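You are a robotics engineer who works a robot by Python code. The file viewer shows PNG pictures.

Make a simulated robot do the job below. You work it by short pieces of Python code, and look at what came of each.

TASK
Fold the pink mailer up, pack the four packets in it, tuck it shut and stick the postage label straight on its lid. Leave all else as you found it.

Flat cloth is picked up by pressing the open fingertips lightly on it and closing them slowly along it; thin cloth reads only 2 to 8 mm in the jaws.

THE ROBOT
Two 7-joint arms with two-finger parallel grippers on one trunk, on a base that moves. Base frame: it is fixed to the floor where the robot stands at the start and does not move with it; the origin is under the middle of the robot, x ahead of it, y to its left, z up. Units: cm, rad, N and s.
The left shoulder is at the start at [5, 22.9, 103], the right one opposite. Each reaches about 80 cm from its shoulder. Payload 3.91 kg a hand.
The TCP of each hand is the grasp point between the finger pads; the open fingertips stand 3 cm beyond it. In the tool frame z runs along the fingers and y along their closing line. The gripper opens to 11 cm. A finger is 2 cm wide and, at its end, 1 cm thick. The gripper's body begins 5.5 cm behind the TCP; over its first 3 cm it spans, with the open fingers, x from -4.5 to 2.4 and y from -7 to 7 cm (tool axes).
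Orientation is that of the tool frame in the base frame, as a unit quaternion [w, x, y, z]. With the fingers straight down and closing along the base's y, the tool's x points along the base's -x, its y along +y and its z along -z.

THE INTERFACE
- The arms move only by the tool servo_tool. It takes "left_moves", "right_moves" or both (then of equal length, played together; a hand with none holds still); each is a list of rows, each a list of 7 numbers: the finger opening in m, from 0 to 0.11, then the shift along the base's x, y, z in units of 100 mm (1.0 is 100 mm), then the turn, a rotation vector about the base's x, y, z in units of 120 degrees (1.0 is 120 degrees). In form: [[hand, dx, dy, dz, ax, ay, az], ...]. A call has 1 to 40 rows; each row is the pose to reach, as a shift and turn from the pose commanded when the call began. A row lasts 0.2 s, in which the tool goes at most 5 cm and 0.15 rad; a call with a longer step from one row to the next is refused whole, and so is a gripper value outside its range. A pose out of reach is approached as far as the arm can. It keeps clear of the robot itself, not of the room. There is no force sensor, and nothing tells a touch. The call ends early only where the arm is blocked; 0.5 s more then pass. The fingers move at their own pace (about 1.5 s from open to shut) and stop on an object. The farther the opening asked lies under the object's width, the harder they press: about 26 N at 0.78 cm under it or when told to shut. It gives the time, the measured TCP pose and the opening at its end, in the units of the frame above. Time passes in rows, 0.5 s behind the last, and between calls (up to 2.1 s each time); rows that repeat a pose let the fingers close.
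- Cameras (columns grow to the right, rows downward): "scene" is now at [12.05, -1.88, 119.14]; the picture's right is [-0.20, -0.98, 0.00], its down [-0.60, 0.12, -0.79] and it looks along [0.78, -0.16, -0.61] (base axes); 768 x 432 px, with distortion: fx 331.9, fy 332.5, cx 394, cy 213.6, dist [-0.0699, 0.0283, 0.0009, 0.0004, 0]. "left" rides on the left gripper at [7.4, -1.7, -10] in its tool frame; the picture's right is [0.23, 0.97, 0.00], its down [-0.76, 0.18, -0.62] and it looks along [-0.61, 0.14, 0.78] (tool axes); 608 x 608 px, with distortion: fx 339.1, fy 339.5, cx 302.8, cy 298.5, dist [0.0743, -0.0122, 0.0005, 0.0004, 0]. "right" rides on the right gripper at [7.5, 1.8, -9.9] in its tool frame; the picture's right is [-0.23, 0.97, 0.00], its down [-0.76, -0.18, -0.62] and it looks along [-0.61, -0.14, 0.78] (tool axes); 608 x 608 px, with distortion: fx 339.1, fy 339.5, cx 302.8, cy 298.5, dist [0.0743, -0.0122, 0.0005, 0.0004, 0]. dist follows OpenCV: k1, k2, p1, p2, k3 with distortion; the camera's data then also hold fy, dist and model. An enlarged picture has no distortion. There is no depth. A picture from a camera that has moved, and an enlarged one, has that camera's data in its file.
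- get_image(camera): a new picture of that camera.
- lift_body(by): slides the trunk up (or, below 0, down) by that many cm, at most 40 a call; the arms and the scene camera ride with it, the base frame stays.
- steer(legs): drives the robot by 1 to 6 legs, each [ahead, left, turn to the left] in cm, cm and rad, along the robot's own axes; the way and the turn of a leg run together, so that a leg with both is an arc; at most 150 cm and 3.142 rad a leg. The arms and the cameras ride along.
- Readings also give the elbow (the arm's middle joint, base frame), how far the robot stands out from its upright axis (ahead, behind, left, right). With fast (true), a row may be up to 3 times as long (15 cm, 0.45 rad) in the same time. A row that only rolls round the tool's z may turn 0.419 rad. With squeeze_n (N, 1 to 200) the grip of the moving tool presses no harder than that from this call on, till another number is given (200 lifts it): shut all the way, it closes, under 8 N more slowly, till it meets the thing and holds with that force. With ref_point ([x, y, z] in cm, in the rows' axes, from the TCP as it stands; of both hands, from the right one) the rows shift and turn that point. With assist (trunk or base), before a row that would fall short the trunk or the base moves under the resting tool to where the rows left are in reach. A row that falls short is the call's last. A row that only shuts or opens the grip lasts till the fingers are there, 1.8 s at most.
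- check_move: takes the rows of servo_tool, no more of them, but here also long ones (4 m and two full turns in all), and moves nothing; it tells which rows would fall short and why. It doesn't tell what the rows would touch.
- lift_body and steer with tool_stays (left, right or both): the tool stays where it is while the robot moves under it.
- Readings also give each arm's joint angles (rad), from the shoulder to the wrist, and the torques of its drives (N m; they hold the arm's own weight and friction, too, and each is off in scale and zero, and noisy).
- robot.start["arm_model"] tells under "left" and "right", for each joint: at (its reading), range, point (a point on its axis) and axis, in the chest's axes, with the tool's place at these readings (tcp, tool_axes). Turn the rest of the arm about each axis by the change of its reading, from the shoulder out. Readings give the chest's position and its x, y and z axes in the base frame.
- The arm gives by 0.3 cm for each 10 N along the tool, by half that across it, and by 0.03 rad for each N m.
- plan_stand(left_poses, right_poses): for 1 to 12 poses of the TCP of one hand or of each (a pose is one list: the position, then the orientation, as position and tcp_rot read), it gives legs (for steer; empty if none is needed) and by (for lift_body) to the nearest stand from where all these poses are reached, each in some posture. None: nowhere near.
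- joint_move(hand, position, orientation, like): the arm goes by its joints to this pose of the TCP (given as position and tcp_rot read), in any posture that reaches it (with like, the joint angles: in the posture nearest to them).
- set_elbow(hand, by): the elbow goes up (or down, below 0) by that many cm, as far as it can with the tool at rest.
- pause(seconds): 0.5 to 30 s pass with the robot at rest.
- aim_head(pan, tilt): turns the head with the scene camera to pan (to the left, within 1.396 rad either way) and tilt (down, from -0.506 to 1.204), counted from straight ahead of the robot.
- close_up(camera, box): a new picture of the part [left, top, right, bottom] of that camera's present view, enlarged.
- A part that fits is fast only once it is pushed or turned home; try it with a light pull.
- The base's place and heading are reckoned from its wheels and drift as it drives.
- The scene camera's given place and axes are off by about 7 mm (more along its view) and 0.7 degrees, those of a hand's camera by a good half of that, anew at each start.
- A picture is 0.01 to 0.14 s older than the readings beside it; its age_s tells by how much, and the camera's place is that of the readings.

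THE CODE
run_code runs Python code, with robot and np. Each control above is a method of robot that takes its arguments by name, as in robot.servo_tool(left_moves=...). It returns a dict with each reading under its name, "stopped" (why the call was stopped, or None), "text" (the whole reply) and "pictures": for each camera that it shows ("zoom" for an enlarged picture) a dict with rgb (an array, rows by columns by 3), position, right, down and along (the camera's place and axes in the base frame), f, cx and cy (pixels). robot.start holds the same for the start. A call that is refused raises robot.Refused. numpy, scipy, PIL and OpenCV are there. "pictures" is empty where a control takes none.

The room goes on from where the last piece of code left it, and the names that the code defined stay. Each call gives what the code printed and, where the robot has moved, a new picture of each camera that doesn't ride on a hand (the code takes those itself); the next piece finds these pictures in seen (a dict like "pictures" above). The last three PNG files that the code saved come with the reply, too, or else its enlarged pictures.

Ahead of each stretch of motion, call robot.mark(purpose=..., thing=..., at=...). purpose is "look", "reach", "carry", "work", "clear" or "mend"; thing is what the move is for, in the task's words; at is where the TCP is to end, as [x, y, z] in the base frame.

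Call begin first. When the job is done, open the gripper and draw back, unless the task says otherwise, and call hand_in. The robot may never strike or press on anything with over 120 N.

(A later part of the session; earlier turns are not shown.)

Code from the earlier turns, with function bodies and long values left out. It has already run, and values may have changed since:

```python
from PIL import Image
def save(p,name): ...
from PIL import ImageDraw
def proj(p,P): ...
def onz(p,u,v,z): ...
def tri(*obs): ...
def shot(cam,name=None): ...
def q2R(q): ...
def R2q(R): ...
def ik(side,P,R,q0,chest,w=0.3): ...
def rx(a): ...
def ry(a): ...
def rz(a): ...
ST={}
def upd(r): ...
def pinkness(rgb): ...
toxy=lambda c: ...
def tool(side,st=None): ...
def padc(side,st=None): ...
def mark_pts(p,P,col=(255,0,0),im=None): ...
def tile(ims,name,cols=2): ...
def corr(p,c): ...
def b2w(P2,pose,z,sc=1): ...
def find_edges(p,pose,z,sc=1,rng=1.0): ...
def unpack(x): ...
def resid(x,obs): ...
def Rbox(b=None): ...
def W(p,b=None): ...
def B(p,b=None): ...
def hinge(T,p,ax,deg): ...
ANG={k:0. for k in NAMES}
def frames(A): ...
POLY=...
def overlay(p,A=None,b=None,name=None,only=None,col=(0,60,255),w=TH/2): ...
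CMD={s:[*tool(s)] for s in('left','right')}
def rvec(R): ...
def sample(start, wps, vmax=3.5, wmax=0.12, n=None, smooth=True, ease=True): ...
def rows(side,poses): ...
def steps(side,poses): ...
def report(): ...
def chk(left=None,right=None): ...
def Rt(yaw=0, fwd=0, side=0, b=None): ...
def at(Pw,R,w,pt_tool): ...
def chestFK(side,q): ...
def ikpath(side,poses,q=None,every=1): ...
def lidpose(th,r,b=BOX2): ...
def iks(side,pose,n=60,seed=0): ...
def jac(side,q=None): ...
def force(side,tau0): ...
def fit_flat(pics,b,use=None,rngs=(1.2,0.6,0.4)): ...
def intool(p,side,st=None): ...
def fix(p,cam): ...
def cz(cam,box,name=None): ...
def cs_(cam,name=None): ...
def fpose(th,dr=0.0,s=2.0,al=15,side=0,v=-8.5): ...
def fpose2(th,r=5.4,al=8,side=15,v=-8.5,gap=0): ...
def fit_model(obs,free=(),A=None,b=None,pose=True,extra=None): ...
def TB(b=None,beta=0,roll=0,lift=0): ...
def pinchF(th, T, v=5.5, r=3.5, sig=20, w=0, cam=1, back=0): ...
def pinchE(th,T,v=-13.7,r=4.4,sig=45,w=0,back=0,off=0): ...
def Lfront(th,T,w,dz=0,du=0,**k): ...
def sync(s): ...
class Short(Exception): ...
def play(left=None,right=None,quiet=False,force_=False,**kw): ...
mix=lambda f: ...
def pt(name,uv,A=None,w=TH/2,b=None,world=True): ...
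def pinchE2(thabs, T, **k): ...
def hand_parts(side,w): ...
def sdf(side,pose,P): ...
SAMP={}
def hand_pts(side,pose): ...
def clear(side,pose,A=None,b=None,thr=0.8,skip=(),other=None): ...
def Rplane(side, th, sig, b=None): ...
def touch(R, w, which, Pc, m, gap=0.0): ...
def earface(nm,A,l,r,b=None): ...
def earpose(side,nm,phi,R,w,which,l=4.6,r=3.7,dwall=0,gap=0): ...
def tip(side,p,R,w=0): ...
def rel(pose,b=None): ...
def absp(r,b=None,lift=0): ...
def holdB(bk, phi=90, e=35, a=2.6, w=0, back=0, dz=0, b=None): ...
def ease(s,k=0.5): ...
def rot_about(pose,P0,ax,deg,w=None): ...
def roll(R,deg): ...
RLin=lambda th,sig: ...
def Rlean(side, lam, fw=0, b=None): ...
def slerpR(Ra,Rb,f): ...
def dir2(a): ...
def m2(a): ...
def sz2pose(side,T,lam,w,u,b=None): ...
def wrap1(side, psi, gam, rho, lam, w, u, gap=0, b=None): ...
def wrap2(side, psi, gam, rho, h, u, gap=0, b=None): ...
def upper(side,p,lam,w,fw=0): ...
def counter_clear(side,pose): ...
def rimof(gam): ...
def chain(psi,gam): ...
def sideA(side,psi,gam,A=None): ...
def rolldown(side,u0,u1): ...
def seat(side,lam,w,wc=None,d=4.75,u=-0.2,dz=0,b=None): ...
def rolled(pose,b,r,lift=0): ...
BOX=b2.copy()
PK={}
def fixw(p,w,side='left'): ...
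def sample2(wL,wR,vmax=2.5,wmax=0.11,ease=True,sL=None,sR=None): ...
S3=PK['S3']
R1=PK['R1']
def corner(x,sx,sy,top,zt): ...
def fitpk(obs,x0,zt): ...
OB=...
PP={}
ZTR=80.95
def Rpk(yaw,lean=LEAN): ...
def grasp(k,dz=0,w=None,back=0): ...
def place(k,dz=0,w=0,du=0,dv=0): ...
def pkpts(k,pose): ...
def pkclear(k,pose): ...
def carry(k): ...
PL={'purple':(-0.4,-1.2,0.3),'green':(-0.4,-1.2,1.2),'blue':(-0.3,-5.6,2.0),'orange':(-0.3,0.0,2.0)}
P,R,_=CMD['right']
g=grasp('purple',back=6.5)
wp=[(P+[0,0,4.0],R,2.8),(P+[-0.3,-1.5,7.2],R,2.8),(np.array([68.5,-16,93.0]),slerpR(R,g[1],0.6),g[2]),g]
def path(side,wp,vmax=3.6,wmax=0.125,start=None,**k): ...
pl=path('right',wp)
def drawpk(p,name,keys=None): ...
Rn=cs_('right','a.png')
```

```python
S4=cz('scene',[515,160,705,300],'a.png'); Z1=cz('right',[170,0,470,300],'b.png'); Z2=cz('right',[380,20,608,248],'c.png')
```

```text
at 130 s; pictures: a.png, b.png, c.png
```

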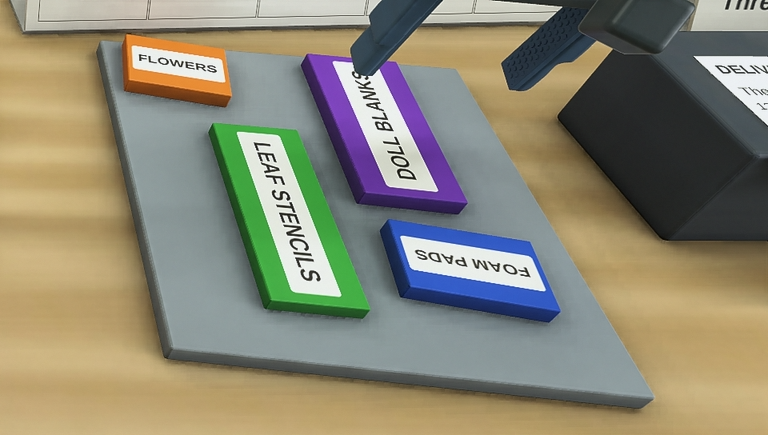

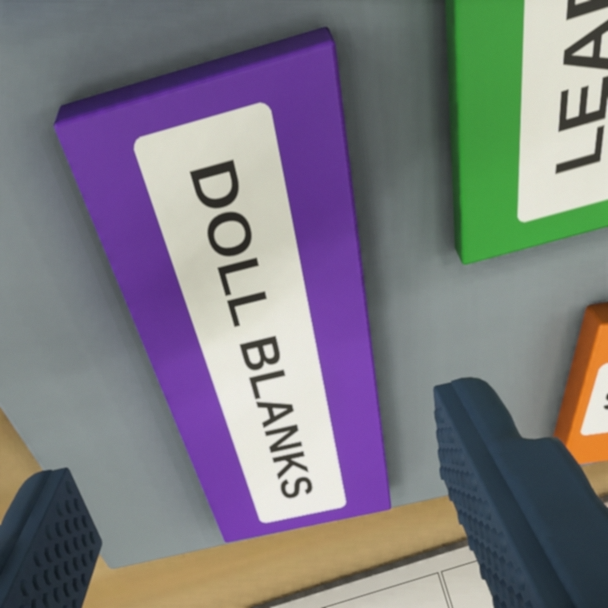

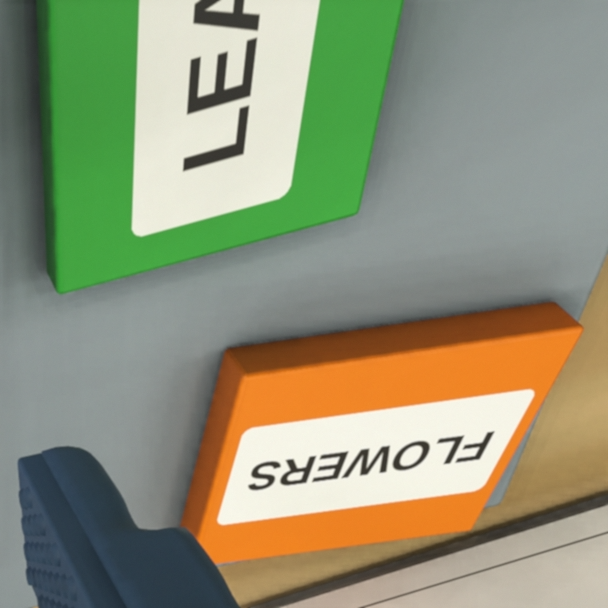

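```python
for n,o in(('purple NL top',((S4,361,192),(Z1,334,42))),('purple NR top',((S4,467,204),(Z1,55,125))),('purple FL top',((S4,306,54),(Z1,390,509))),('purple NL bot',((S4,356,204),(Z1,327,28))),('purple NR bot',((S4,460,214),(Z1,61,106))),
 ('green FR top',((S4,298,129),(Z1,464,264))),('green FL top',((S4,214,123),(Z2,358,213))),('orange NR top',((S4,232,95),(Z2,244,376))),('orange NL top',((S4,127,78),(Z2,583,328))),('orange NR bot',((S4,228,107),(Z2,226,349))),('orange NL bot',((S4,124,91),(Z2,553,302))),('orange FL top',((S4,126,35),(Z2,474,528))),('tray FR',((S4,456,69),(Z1,112,568))),('tray FL',((S4,100,42),(Z2,496,506)))):
    print(n,tri(*o))
# the fingertips seen from the scene camera, as a check of that camera
print(proj(S4,padc('right')).round(0))
mark_pts(S4,padc('right'),'a.png') if False else None
```

```text
purple NL top (array([ 72.15, -31.5 ,  82.27]), [0.08, 0.08])
purple NR top (array([ 71.01, -37.15,  82.35]), [0.0, 0.0])
purple FL top (array([ 84.83, -33.95,  82.29]), [0.05, 0.05])
purple NL bot (array([ 72.07, -31.55,  81.36]), [0.02, 0.02])
purple NR bot (array([ 70.92, -37.07,  81.6 ]), [0.03, 0.03])
green FR top (array([ 77.49, -30.06,  82.36]), [0.06, 0.06])
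green FL top (array([ 78.34, -25.06,  82.26]), [0.03, 0.03])
orange NR top (array([ 80.64, -27.08,  82.46]), [0.07, 0.07])
orange NL top (array([ 82.61, -20.88,  82.33]), [0.1, 0.1])
orange NR bot (array([ 80.53, -27.11,  81.55]), [0.04, 0.04])
orange NL bot (array([ 82.51, -20.93,  81.35]), [0.05, 0.05])
orange FL top (array([ 87.14, -22.27,  82.39]), [0.03, 0.03])
tray FR (array([ 83.74, -44.18,  81.61]), [0.05, 0.05])
tray FL (array([ 88.07, -21.1 ,  81.11]), [0.0, 0.0])
[[506.  92.]
 [497.  64.]
 [372.  79.]
 [365.  52.]]
at 130 s; pictures: none, as the robot has not moved
```

```python
ZTR=81.3
EX={'purple':[(Z1,-1,1,1,(334,42)),(Z1,-1,-1,1,(55,125)),(Z1,1,1,1,(390,509)),(Z1,1,-1,1,(226,541)),(Z1,-1,1,0,(327,28)),(Z1,-1,-1,0,(61,106))],
'green':[(Z1,1,-1,1,(464,264)),(Z2,1,1,1,(358,213)),(R1,-1,1,1,(141,219)),(R1,-1,-1,1,(0,265))],
'orange':[(Z2,-1,-1,1,(244,376)),(Z2,-1,1,1,(583,328)),(Z2,-1,-1,0,(226,349)),(Z2,-1,1,0,(553,302)),(Z2,1,1,1,(474,528))],'blue':[]}
for k,o in OB.items():
    print(k,end=' '); PP[k]=fitpk([(S3,a,b,t,np.array(px,float)) for a,b,t,px in o]+[(p,a,b,t,np.array(px,float)) for p,a,b,t,px in EX[k]]*2,PP[k],ZTR)
def grasp(k,dz=0,w=None,back=0):
    x=PP[k]; R=Rpk(x[2]); f=np.array([np.cos(x[2]),np.sin(x[2]),0]); p=at(np.array([x[0],x[1],ZTR+0.33+dz])+0.1*f,R,x[4]+1.5 if w is None else w,[0,0,3]); return (p[0]-back*R[:,2],R,p[2])
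w0=CMD['right'][2]
pl=path('right',[grasp('purple',back=2.0,w=w0),grasp('purple',w=w0)],vmax=1.7); print(len(pl))
tau0=np.array(ST['right_joint torques'])
play(right=pl)
Rn=cs_('right','a.png'); drawpk(Rn,'b.png'); PK['R3']=Rn; S5=cz('scene',[560,165,680,255],'c.png')
```

```text
green [ 71.16 -26.47  -0.16  13.79   5.06   0.87] res 0.21
purple [ 77.9  -35.57  -0.19  12.93   5.73   1.01] res 0.18
blue [ 66.73 -34.95  -0.26   4.96   7.43   0.99] res 0.09
orange [ 83.9  -24.69  -0.29   4.83   6.44   1.08] res 0.17
5
left P [67.7  19.87 84.66] err [ 0.09 -0.12  0.01] rot err [-0.   -0.01  0.  ] w 0.89 
   q [1.805, 0.522, -2.108, 1.784, -1.45, 1.121, -1.953] tau [13.08, -1.01, 6.78, -2.26, 0.09, 0.05, -0.15]
right P [ 77.36 -35.39  84.49] err [ 0.07  0.06 -0.05] rot err [0. 0. 0.] w 7.37 
   q [1.641, 0.986, -1.951, 1.29, 1.593, -1.054, 0.466] tau [12.97, -0.73, 5.84, -1.11, -0.12, 0.32, 0.07]
t 131.4 chest [22.74, 9.18, 110.98] stopped None
at 131 s; pictures: scene, a.png, b.png, c.png
```

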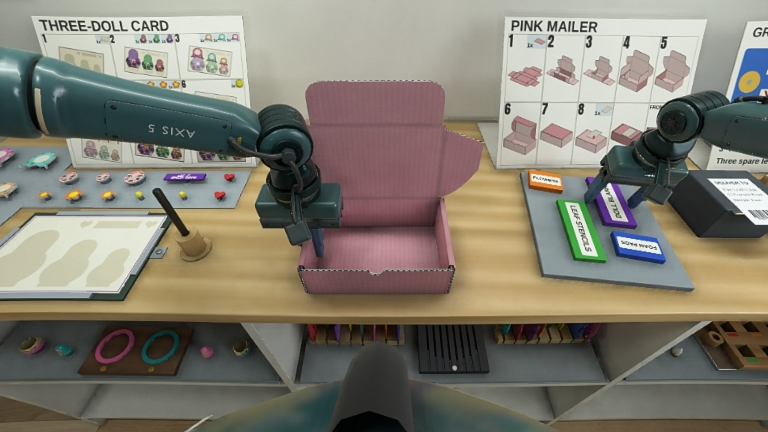

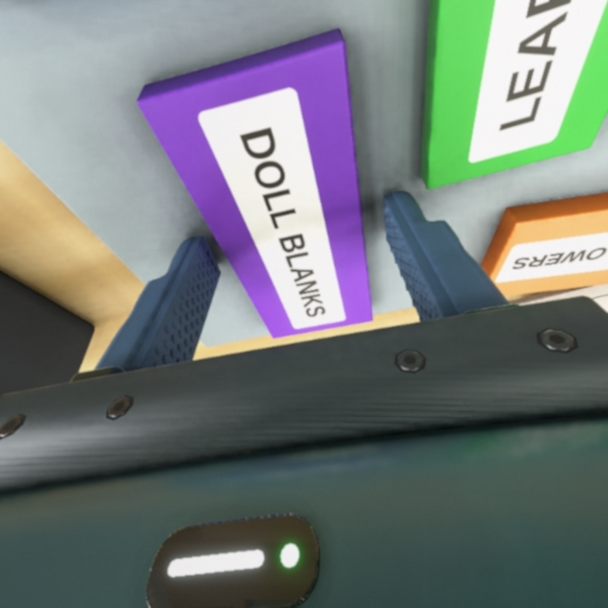

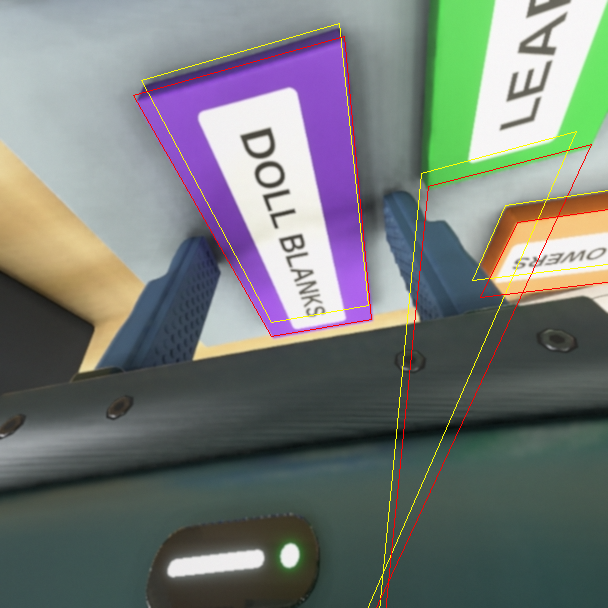

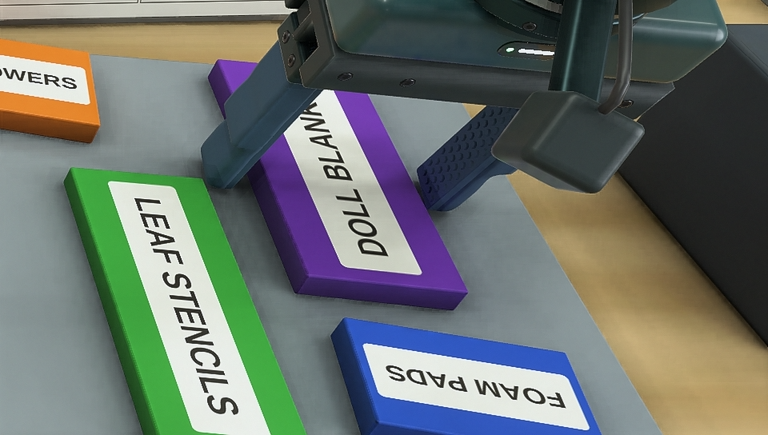

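```python
ZTR=81.18
def carry(k,w):
    g=grasp(k,w=w); p=place(k,w=w); h=PL[k][2]; v=PL[k][1]; half=PP[k][3]/2
    mid=at([66.5+0.25*(g[0][0]-67),-17.5,88.8],slerpR(g[1],p[1],0.65),w,[0,0,3])
    near=at(W([-0.5,-10.0,9.0]),slerpR(g[1],p[1],0.94),w,[0,0,3])
    vin=min(v,max(-9.3+half,v-1.2))
    return [grasp(k,dz=2.4,w=w),mid,near,place(k,dz=7.9-h,dv=vin-v,w=w),place(k,dz=3.0,w=w),p]
def docarry(k,name):
    w=PP[k][4]-0.75; g=grasp(k,w=w); wp=carry(k,w); pl=path('right',wp,start=g)
    for i,p in enumerate(pl):
        c=clear('right',(p[0],p[1],PP[k][4]),other=CMD['left'],thr=0.8,skip=('base',))+pkclear(k,p)
        if c: print('   ',i,c)
    robot.mark(purpose='carry',thing='packet '+name,at=wp[-1][0].tolist())
    play(right=[g],quiet=True); print('grip',ST['right_width'])
    assert ST['right_width']>w+0.25
    play(right=pl)
docarry('purple','DOLL BLANKS')
Rn=cs_('right','a.png'); zS=cz('scene',[285,175,490,305],'b.png')
```

```text
17 ['oR 1.3', 'rR 1.2', 'iR 1.2']
    18 ['left 1.4']
    22 ['table 0.50']
grip 5.64
left P [67.7  19.87 84.66] err [ 0.09 -0.12  0.01] rot err [-0.   -0.01  0.  ] w 0.89 
   q [1.803, 0.522, -2.108, 1.784, -1.452, 1.119, -1.953] tau [12.3, -1.18, 7.03, -1.92, 0.11, 0.02, -0.17]
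right P [67.1   7.72 83.61] err [ 0.05  0.03 -0.04] rot err [-0.  0. -0.] w 5.64 
   q [1.571, 0.34, -1.855, 1.637, 1.63, -1.052, -0.314] tau [14.71, -0.19, 6.45, -0.14, 0.13, 0.2, 0.06]
t 137.5 chest [22.49, 9.13, 111.14] stopped None
at 138 s; pictures: scene, a.png, b.png
```

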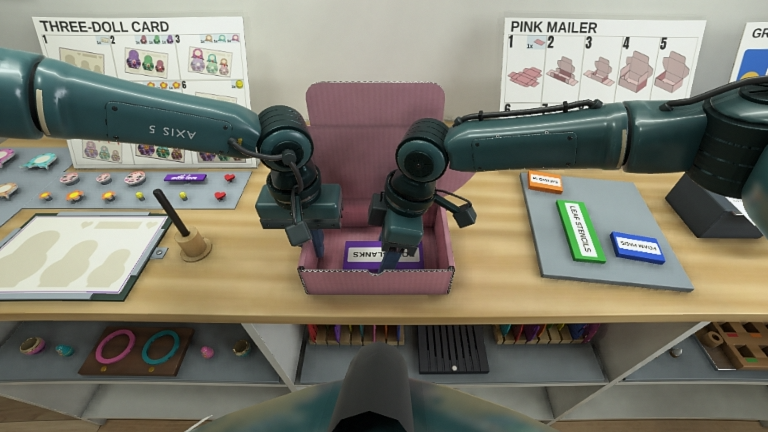

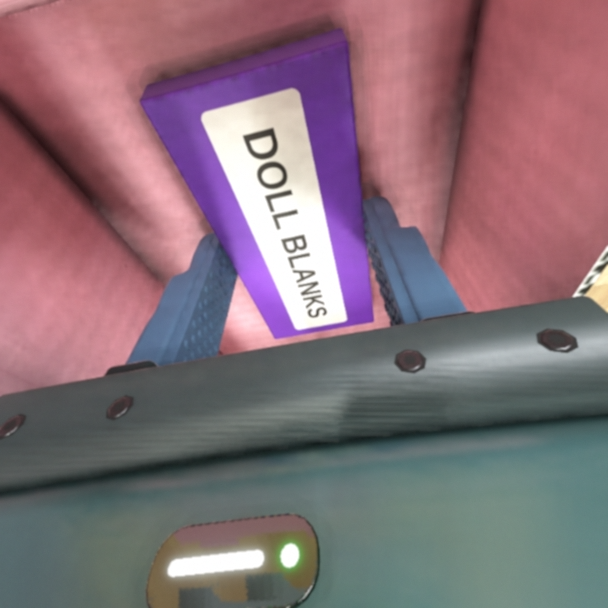

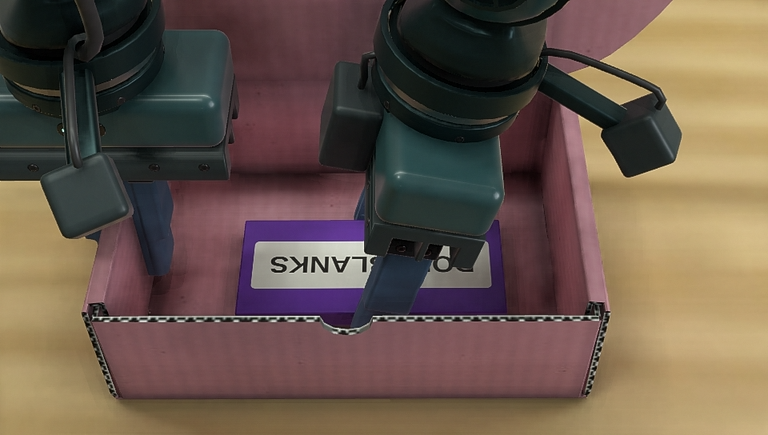

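```python
def fetch(prev,k,name,pname):
    wo=PP[prev][4]+1.25; h=PL[prev][2]; P,R,_=CMD['right']; g=grasp(k); wg=g[2]
    if abs(wg-wo)<0.33: wg=wo; g=(g[0],g[1],wg)
    robot.mark(purpose='clear',thing='packet '+pname,at=(P+[0,0,7-h]).tolist())
    play(right=[(P,R,wo)],quiet=True)
    v=PL[prev][1]
    wp=[place(prev,dz=2.5,w=wo),place(prev,dz=7.4-h,dv=-(v+9)*0.3,w=wo),at(W([-0.5,-11.0,9.2]),slerpR(R,g[1],0.25),wg,[0,0,3]),at([66.5+0.55*(g[0][0]-67),0.5*(g[0][1]-9),88.8],slerpR(R,g[1],0.72),wg,[0,0,3]),grasp(k,dz=3.0,w=wg),g]
    pl=path('right',wp)
    for i,p in enumerate(pl):
        c=clear('right',p,other=CMD['left'],thr=0.7,skip=('base',))
        if c: print('   ',i,c)
    robot.mark(purpose='reach',thing='packet '+name,at=g[0].tolist())
    play(right=pl); print(len(pl))
fetch('purple','green','LEAF STENCILS','DOLL BLANKS')
Rn=cs_('right','a.png'); drawpk(Rn,'b.png',['green']); zS=cz('scene',[285,175,490,305],'c.png')
```

```text
left P [67.7  19.87 84.66] err [ 0.09 -0.12  0.01] rot err [-0.   -0.01  0.  ] w 0.89 
   q [1.806, 0.524, -2.107, 1.785, -1.449, 1.122, -1.953] tau [12.45, -1.21, 6.85, -1.97, 0.05, 0.02, -0.03]
right P [ 70.57 -26.48  84.37] err [ 0.02 -0.11 -0.05] rot err [0.   0.   0.01] w 6.54 
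   q [1.731, 1.072, -2.035, 1.765, 1.395, -1.075, 0.864] tau [11.33, -1.11, 6.24, -0.45, -0.13, 0.22, -0.01]
t 142.7 chest [22.65, 9.27, 110.83] stopped None
21
at 143 s; pictures: scene, a.png, b.png, c.png
```

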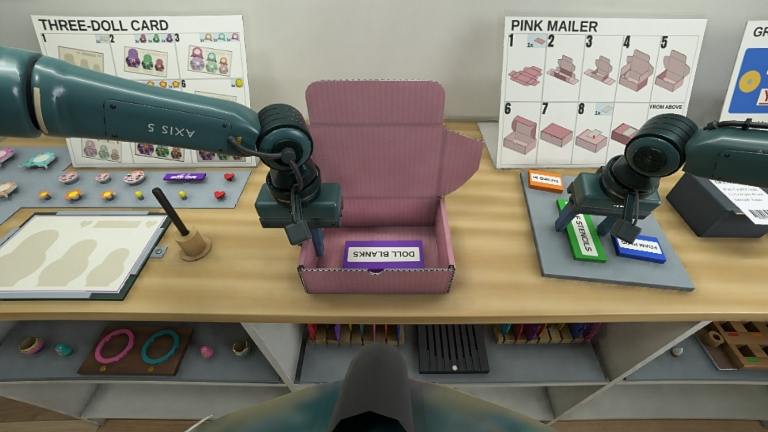

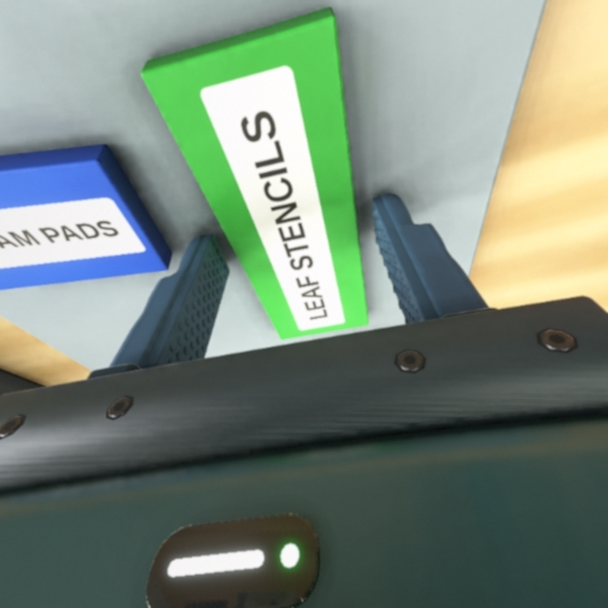

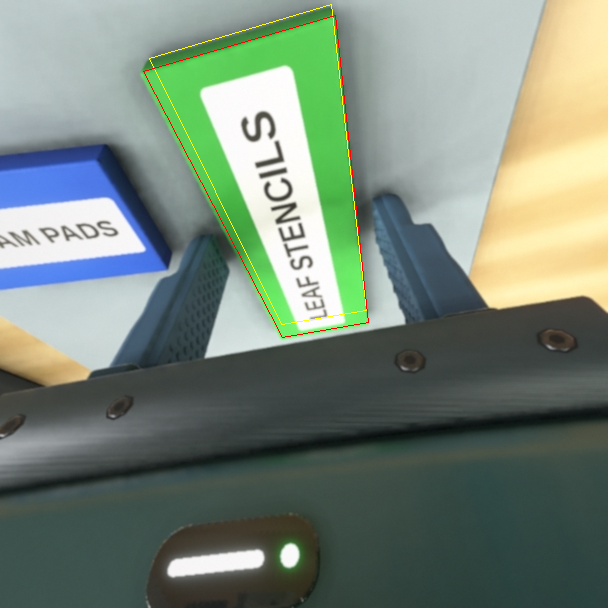

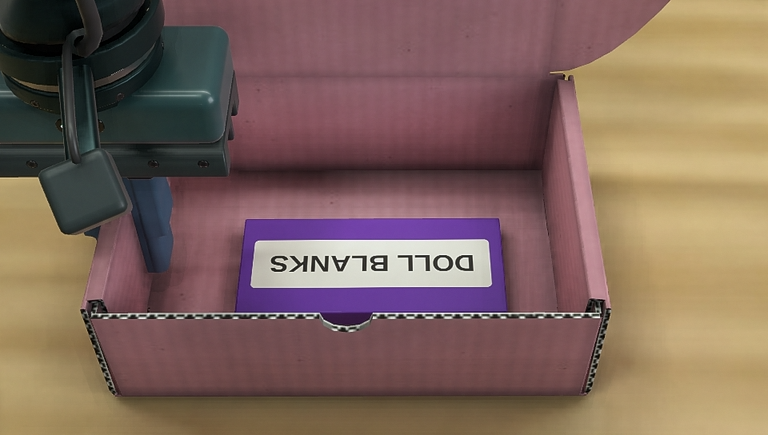

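```python
R4=Rn; drawpk(R4,'c.png',['blue'])
PL['green']=(-0.4,-1.0,1.24)
docarry('green','LEAF STENCILS')
Rn=cs_('right','a.png'); zS=cz('scene',[285,175,490,305],'b.png')
```

```text
18 ['rR 1.3', 'iR 1.3', 'left 1.2']
    20 ['hand 3.4']
    21 ['hand 3.4']
    22 ['hand 3.4']
grip 5.01
left P [67.7  19.87 84.66] err [ 0.09 -0.12  0.01] rot err [-0.   -0.01  0.  ] w 0.89 
   q [1.808, 0.524, -2.105, 1.785, -1.447, 1.124, -1.955] tau [12.74, -1.33, 6.77, -2.1, 0.07, 0.04, -0.07]
right P [67.05  8.01 84.61] err [-0.    0.12  0.02] rot err [0.   0.   0.01] w 5.01 
   q [1.63, 0.333, -1.888, 1.649, 1.684, -1.035, -0.316] tau [14.25, -0.53, 5.85, -0.81, 0.17, 0.17, 0.06]
t 148.9 chest [22.61, 9.08, 110.83] stopped None
at 149 s; pictures: scene, c.png, a.png, b.png
```

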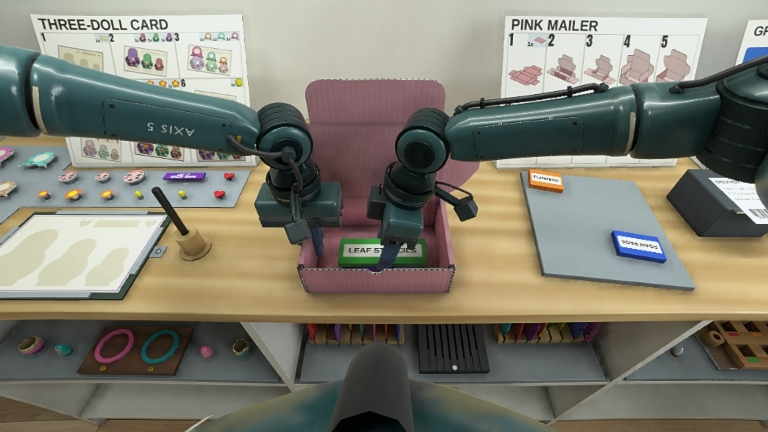

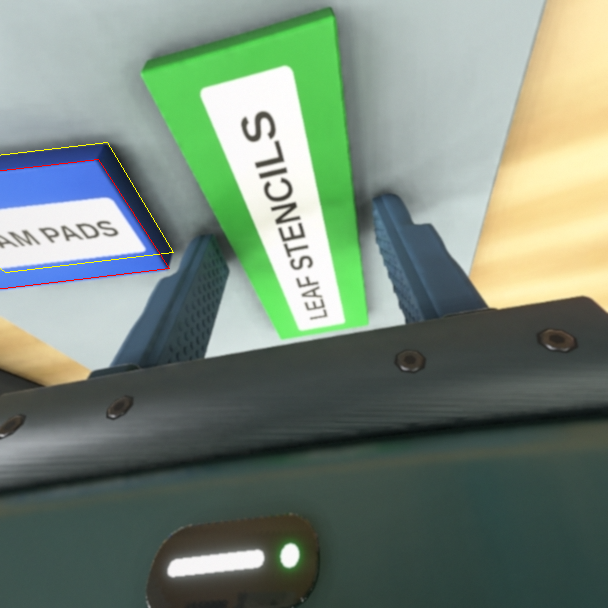

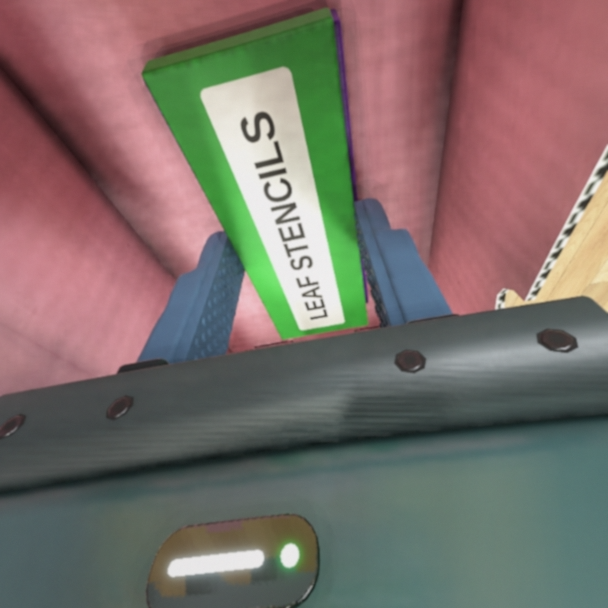

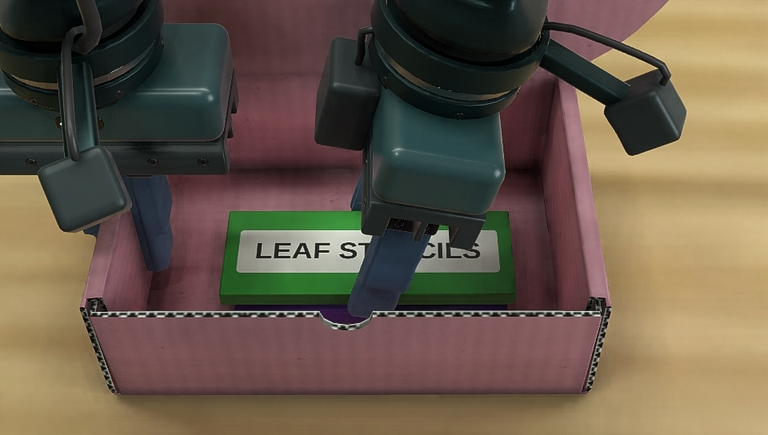

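```python
fetch('green','blue','FOAM PADS','LEAF STENCILS')
Rn=cs_('right','a.png'); drawpk(Rn,'b.png',['blue','orange']); zS=cz('scene',[285,175,490,305],'c.png')
```

```text
0 ['hand 3.4']
    1 ['hand 3.5']
left P [67.69 19.88 84.66] err [ 0.08 -0.11  0.01] rot err [-0.   -0.01  0.  ] w 0.89 
   q [1.803, 0.522, -2.108, 1.784, -1.452, 1.119, -1.953] tau [12.59, -1.37, 6.86, -2.09, -0.08, -0.01, 0.07]
right P [ 65.93 -34.93  84.42] err [-0.19 -0.14 -0.  ] rot err [0. 0. 0.] w 8.92 
   q [1.791, 1.323, -2.093, 1.805, 1.379, -1.075, 0.757] tau [8.72, -2.14, 5.99, -0.22, -0.13, 0.12, 0.05]
t 154.2 chest [22.73, 9.21, 111.04] stopped None
22
at 154 s; pictures: scene, a.png, b.png, c.png
```

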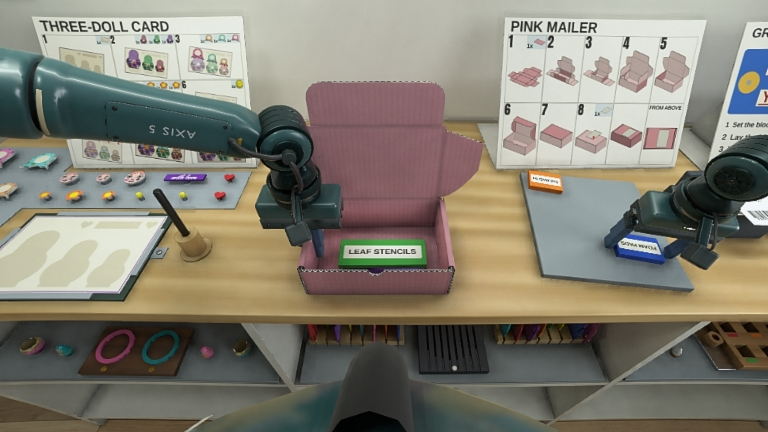

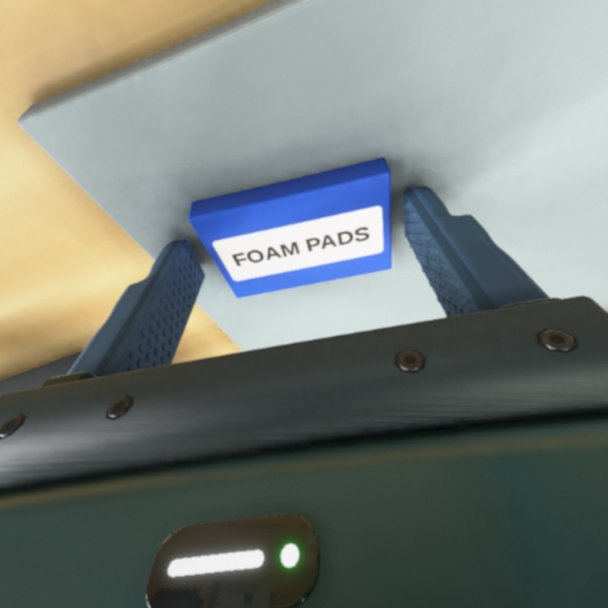

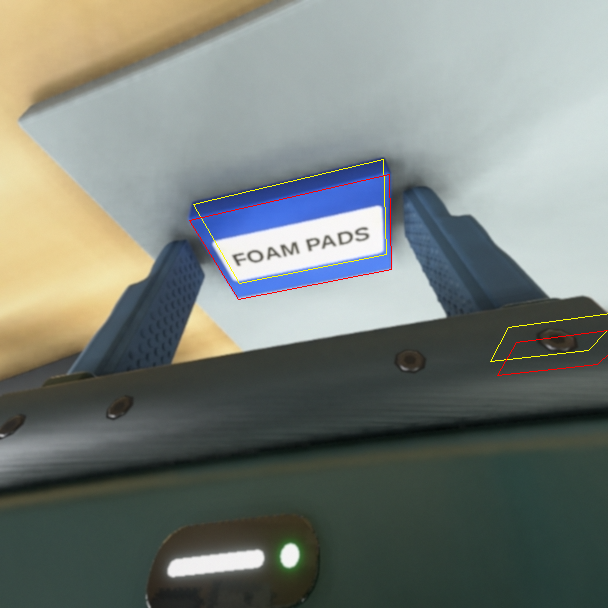

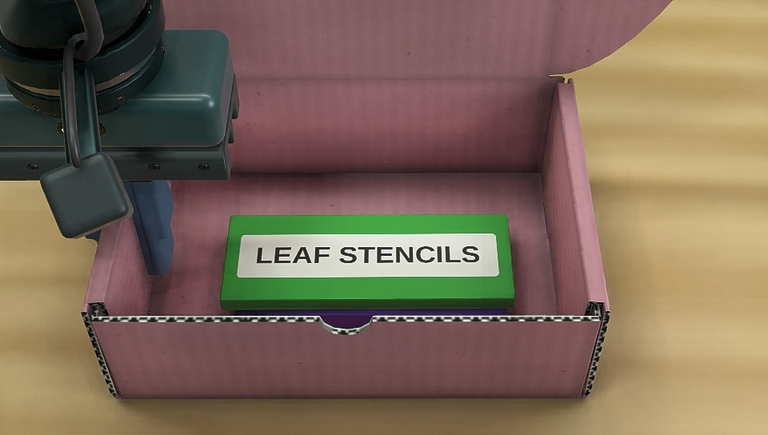

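```python
PL['blue']=(-0.2,-5.4,2.05); PL['orange']=(-0.3,0.1,2.05)
docarry('blue','FOAM PADS')
Rn=cs_('right','a.png'); zS=cz('scene',[285,175,490,305],'b.png')
```

```text
17 ['rR 1.3', 'iR 1.3']
grip 7.29
left P [67.69 19.87 84.65] err [ 0.08 -0.12  0.  ] rot err [-0.   -0.01  0.  ] w 0.89 
   q [1.808, 0.524, -2.105, 1.785, -1.447, 1.124, -1.955] tau [12.44, -1.06, 6.64, -2.09, 0.12, 0.06, -0.07]
right P [66.91  3.36 85.4 ] err [-0.21 -0.12 -0.  ] rot err [-0.   -0.    0.01] w 7.29 
   q [1.682, 0.461, -1.93, 1.73, 1.721, -1.023, -0.387] tau [12.95, -0.19, 5.46, -0.7, -0.07, 0.44, 0.06]
t 159.8 chest [22.71, 9.29, 110.72] stopped None
at 160 s; pictures: scene, a.png, b.png
```

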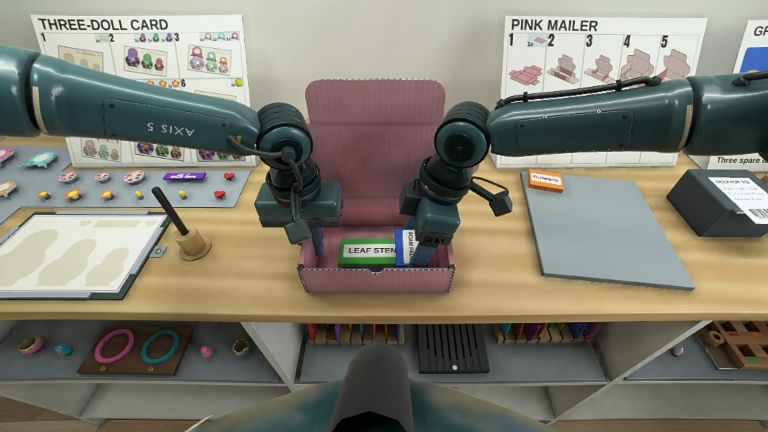

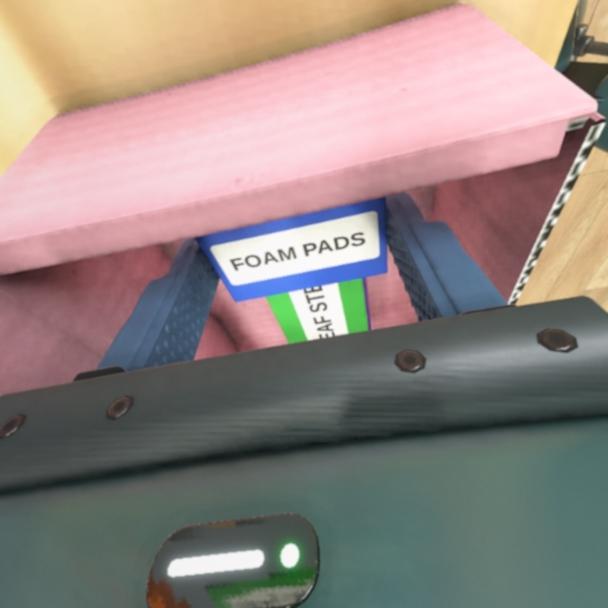

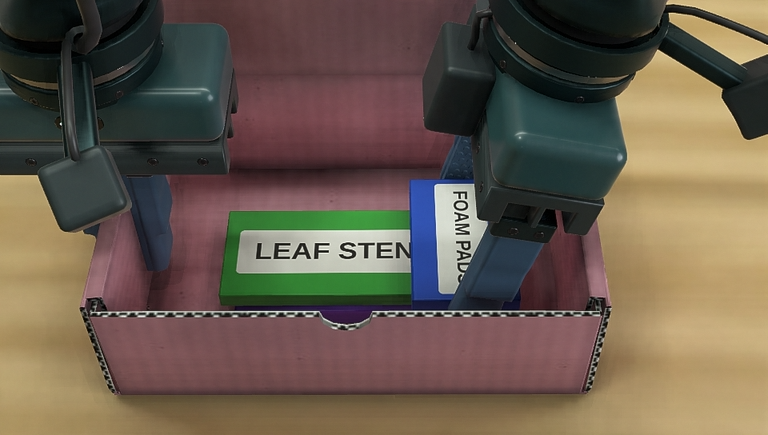

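```python
fetch('blue','orange','FLOWERS','FOAM PADS')
Rn=cs_('right','a.png'); drawpk(Rn,'b.png',['orange']); zS=cz('scene',[285,175,490,305],'c.png')
```

```text
left P [67.69 19.87 84.67] err [ 0.08 -0.12  0.02] rot err [-0.   -0.01  0.  ] w 0.89 
   q [1.799, 0.52, -2.11, 1.782, -1.454, 1.117, -1.951] tau [12.22, -1.37, 6.75, -2.63, 0.06, 0.05, -0.03]
right P [ 83.38 -24.59  84.29] err [ 0.08 -0.08 -0.13] rot err [0.   0.   0.01] w 7.89 
   q [1.665, 0.635, -2.063, 1.119, 1.672, -1.031, 0.735] tau [15.0, -1.32, 5.15, -2.28, -0.01, 0.25, 0.05]
t 165.2 chest [22.59, 9.26, 111.19] stopped None
22
at 165 s; pictures: scene, a.png, b.png, c.png
```

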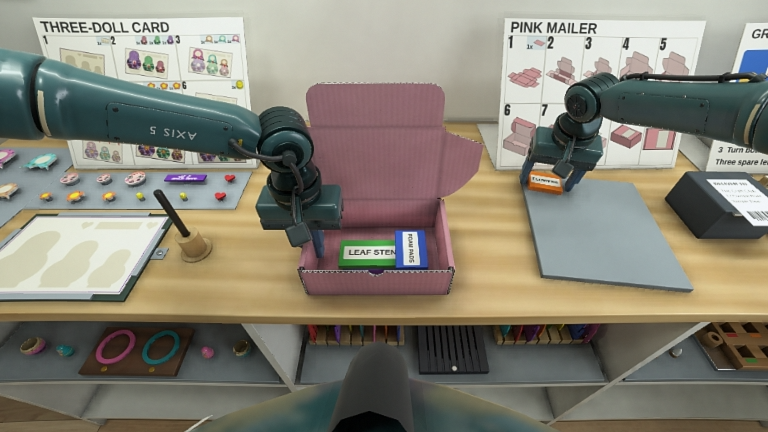

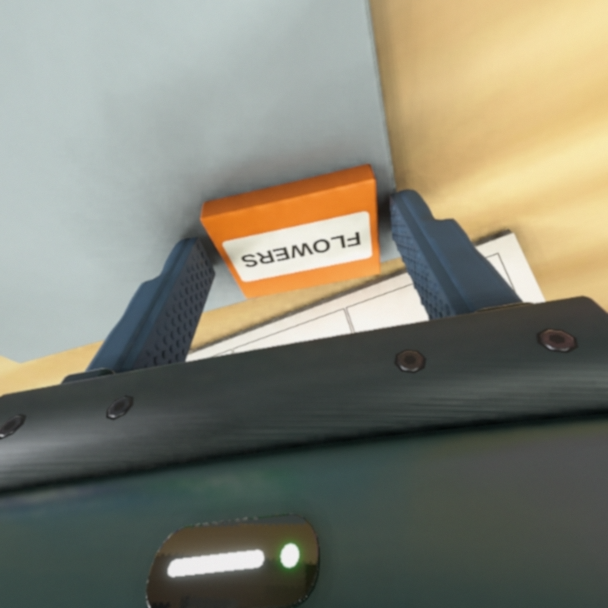

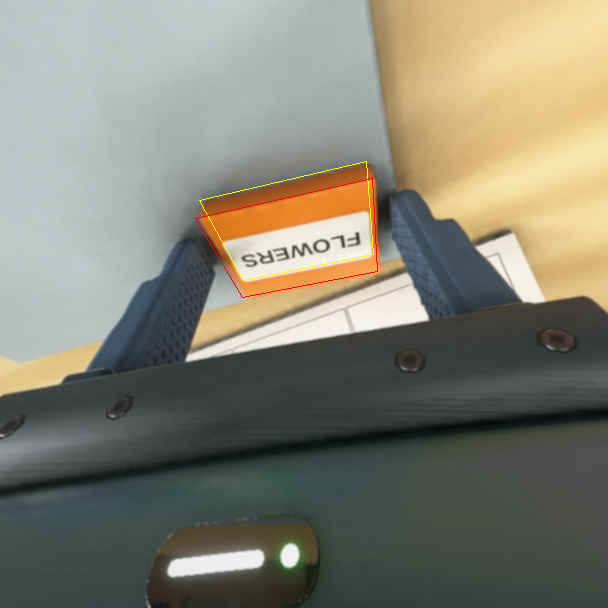

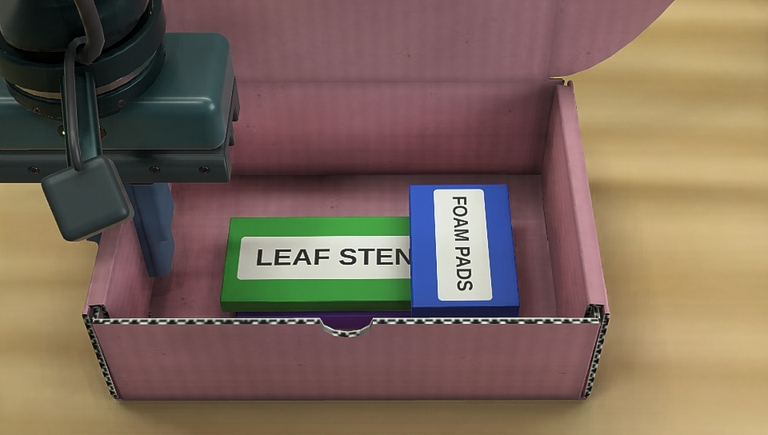

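```python
print('blue top corners',[B(onz(zS,*p,83.0)).round(2) for p in((410,185),(509,184),(519,306),(412,307))])
print('green top corners',[B(onz(zS,*p,82.0)).round(2) for p in((230,218),(221,300))])
ZTR=81.33; PL['orange']=(-0.3,0.2,2.17); PP['orange'][1]+=0.15
docarry('orange','FLOWERS')
Rn=cs_('right','a.png'); zS=cz('scene',[285,175,490,305],'b.png'); zD=cz('scene',[640,150,768,260],'c.png')
```

```text
blue top corners [array([ 3.65, -2.97,  3.  ]), array([ 3.71, -8.04,  3.  ]), array([-3.82, -7.95,  3.  ]), array([-3.86, -2.98,  3.  ])]
green top corners [array([2.32, 6.2 , 2.  ]), array([-2.73,  6.11,  2.  ])]
    20 ['hand 3.5']
    21 ['hand 2.2']
    22 ['hand 2.2']
    23 ['hand 2.2']
grip 6.33
left P [67.7  19.88 84.65] err [ 0.09 -0.11  0.  ] rot err [-0.   -0.01  0.  ] w 0.89 
   q [1.801, 0.522, -2.11, 1.78, -1.452, 1.119, -1.955] tau [12.42, -1.71, 6.58, -1.4, 0.16, 0.15, -0.01]
right P [67.37  9.16 85.92] err [0.18 0.08 0.4 ] rot err [0.01 0.   0.01] w 6.33 
   q [1.67, 0.29, -1.909, 1.616, 1.744, -1.018, -0.33] tau [10.54, 0.44, 3.24, -0.98, -0.19, -0.08, -0.01]
t 171.2 chest [22.58, 9.16, 111.08] stopped None
at 171 s; pictures: scene, a.png, b.png, c.png
```

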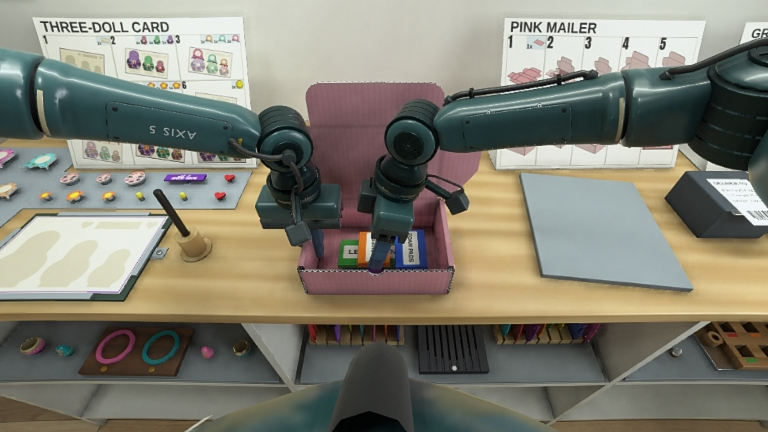

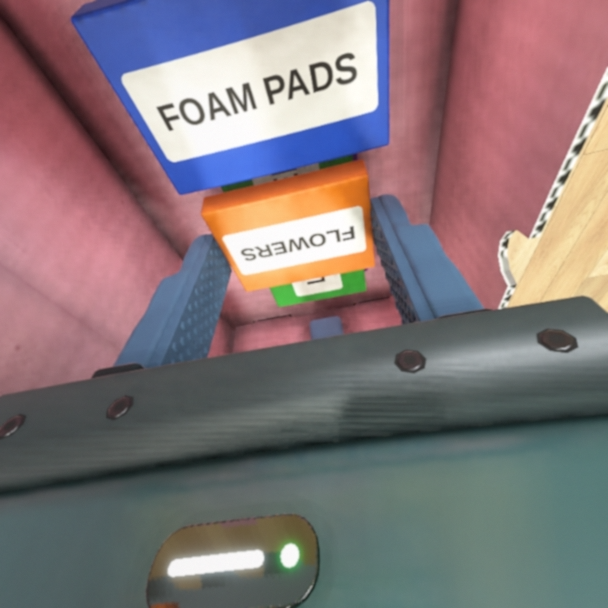

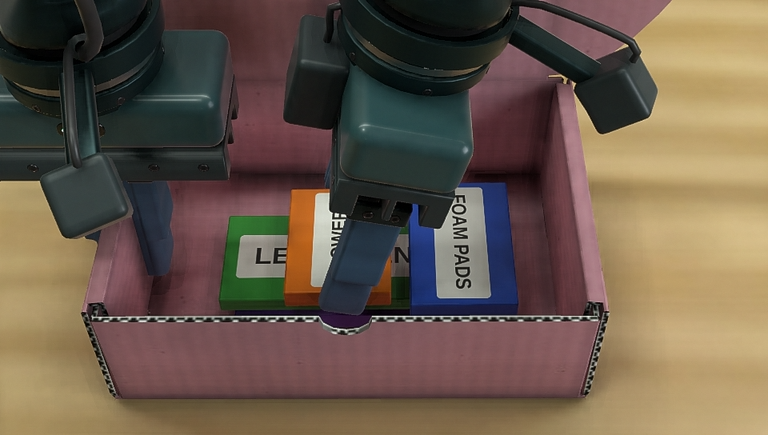

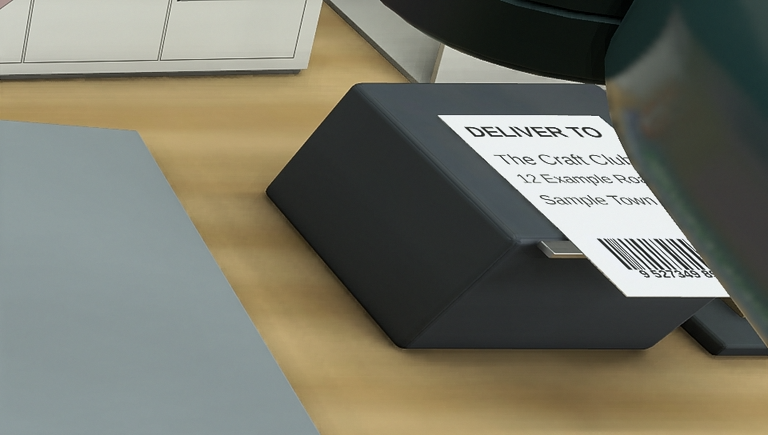

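```python
z1=cz('right',[225,270,400,370],'a.png')
zS=cz('scene',[270,70,500,300]); overlay(zS,name='b.png',only=['lid','tuck','fL','fR','Bk','F','rR','rL']); save(zS,'c.png')
z2=cz('right',[300,0,608,340]); 
print(ANG)
```

```text
{'F': 88, 'Bk': 88, 'lid': 0.8, 'tuck': 0.0, 'eFL': 90, 'eFR': 90, 'eBL': 90, 'eBR': 90, 'fL': 0.0, 'fR': 0.0, 'oL': 90, 'rL': 90, 'iL': 90, 'oR': 90, 'rR': 90, 'iR': 90, 'beta': 0.0, 'roll': 0.0, 'lift': 0.0}
at 171 s; pictures: a.png, b.png, c.png
```

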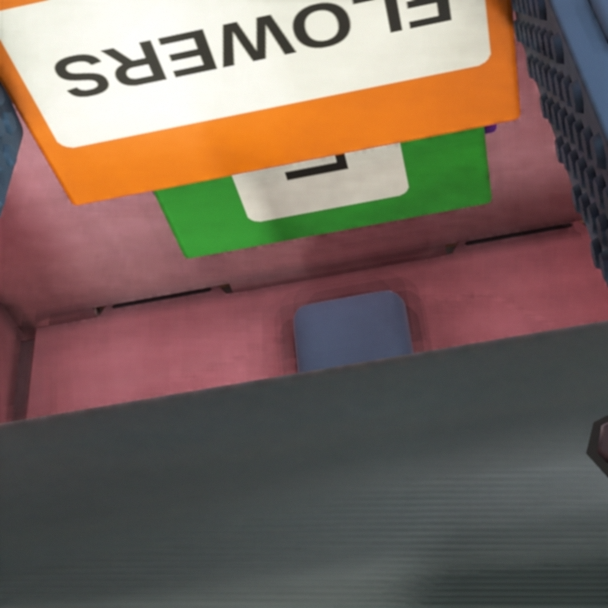

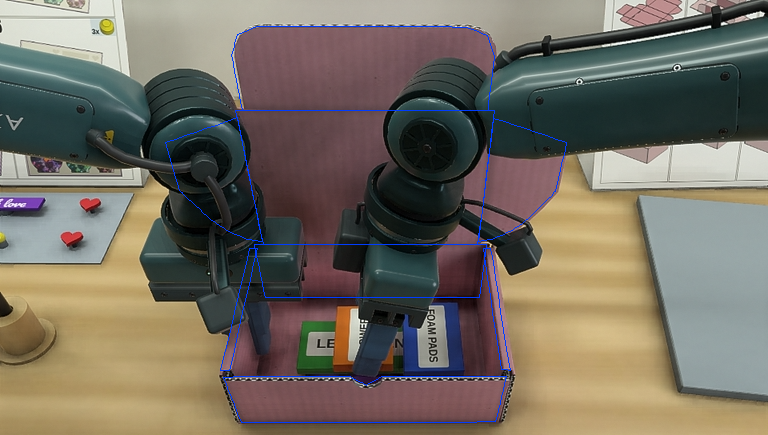

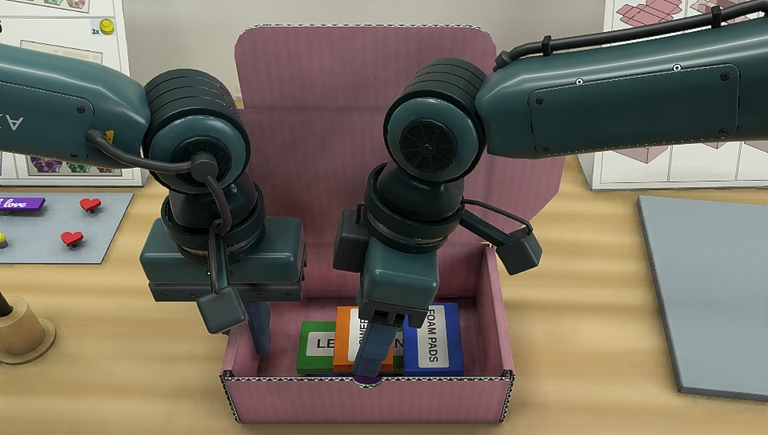

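```python
Rn=cs_('right')
t1=cz('right',[228,310,328,410],'a.png'); t2=cz('right',[320,260,420,360],'b.png')
overlay(z1,name='c.png',only=['iL','base'],w=0.0)
print(proj(z1,np.array([W([u,9.99,w]) for u in(6.32,4.75,2.55) for w in(0.46,0.3,0.17)])).round(0))
```

```text
[[ 40. 330.]
 [ 41. 324.]
 [ 41. 319.]
 [113. 317.]
 [113. 311.]
 [113. 306.]
 [217. 299.]
 [216. 293.]
 [216. 287.]]
at 171 s; pictures: a.png, b.png, c.png
```

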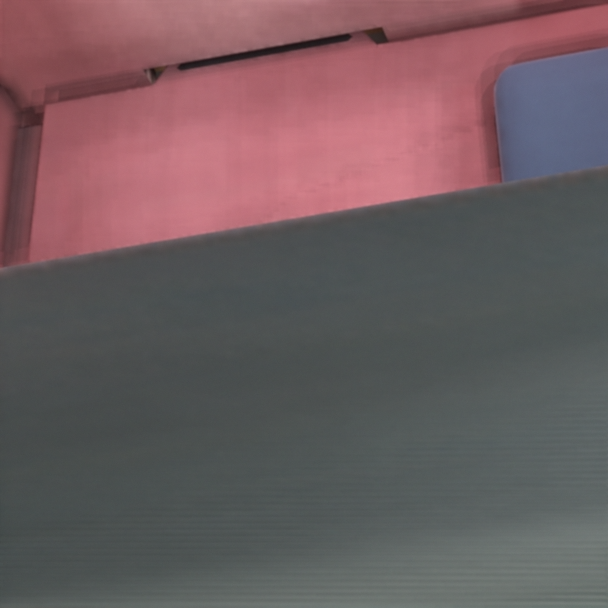

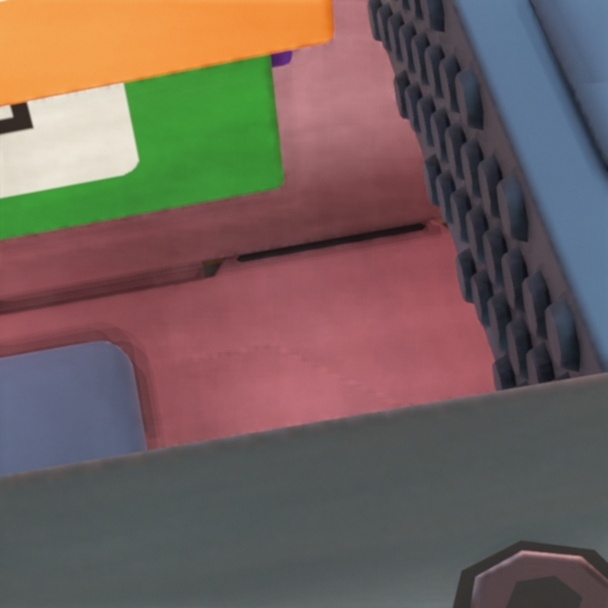

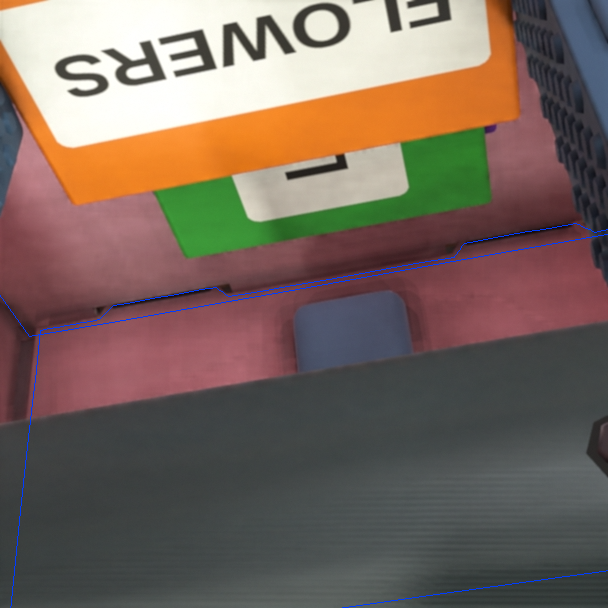

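```python
PLf,RLf,_=CMD['left']; tl0=np.array(ST['left_joint torques'])
robot.mark(purpose='work',thing='pink mailer (press the left tabs home)',at=(PLf-[0,0,1.1]).tolist())
play(left=[(PLf-[0,0,0.3],RLf,0),(PLf-[0,0,0.7],RLf,0),(PLf-[0,0,1.1],RLf,0)],squeeze_n=11)
print(force('left',tl0))
t1b=cz('right',[228,310,328,410],'a.png'); t2b=cz('right',[320,260,420,360],'b.png'); zL=cz('left',[280,0,480,200],'c.png')
```

```text
left P [67.74 19.89 84.27] err [ 0.13 -0.1   0.72] rot err [ 0.01 -0.01 -0.  ] w 0.96 
   q [1.792, 0.511, -2.114, 1.777, -1.468, 1.115, -1.944] tau [6.98, -2.44, 3.31, -1.22, 0.16, -0.49, 0.09]
right P [67.37  9.17 85.92] err [0.18 0.09 0.4 ] rot err [ 0.01 -0.    0.01] w 6.32 
   q [1.669, 0.29, -1.911, 1.614, 1.742, -1.016, -0.328] tau [10.58, -0.5, 2.85, -0.9, -0.11, -0.29, 0.02]
t 172.3 chest [22.5, 9.16, 111.07] stopped None
[-1.84  2.27 14.91]
at 172 s; pictures: scene, a.png, b.png, c.png
```

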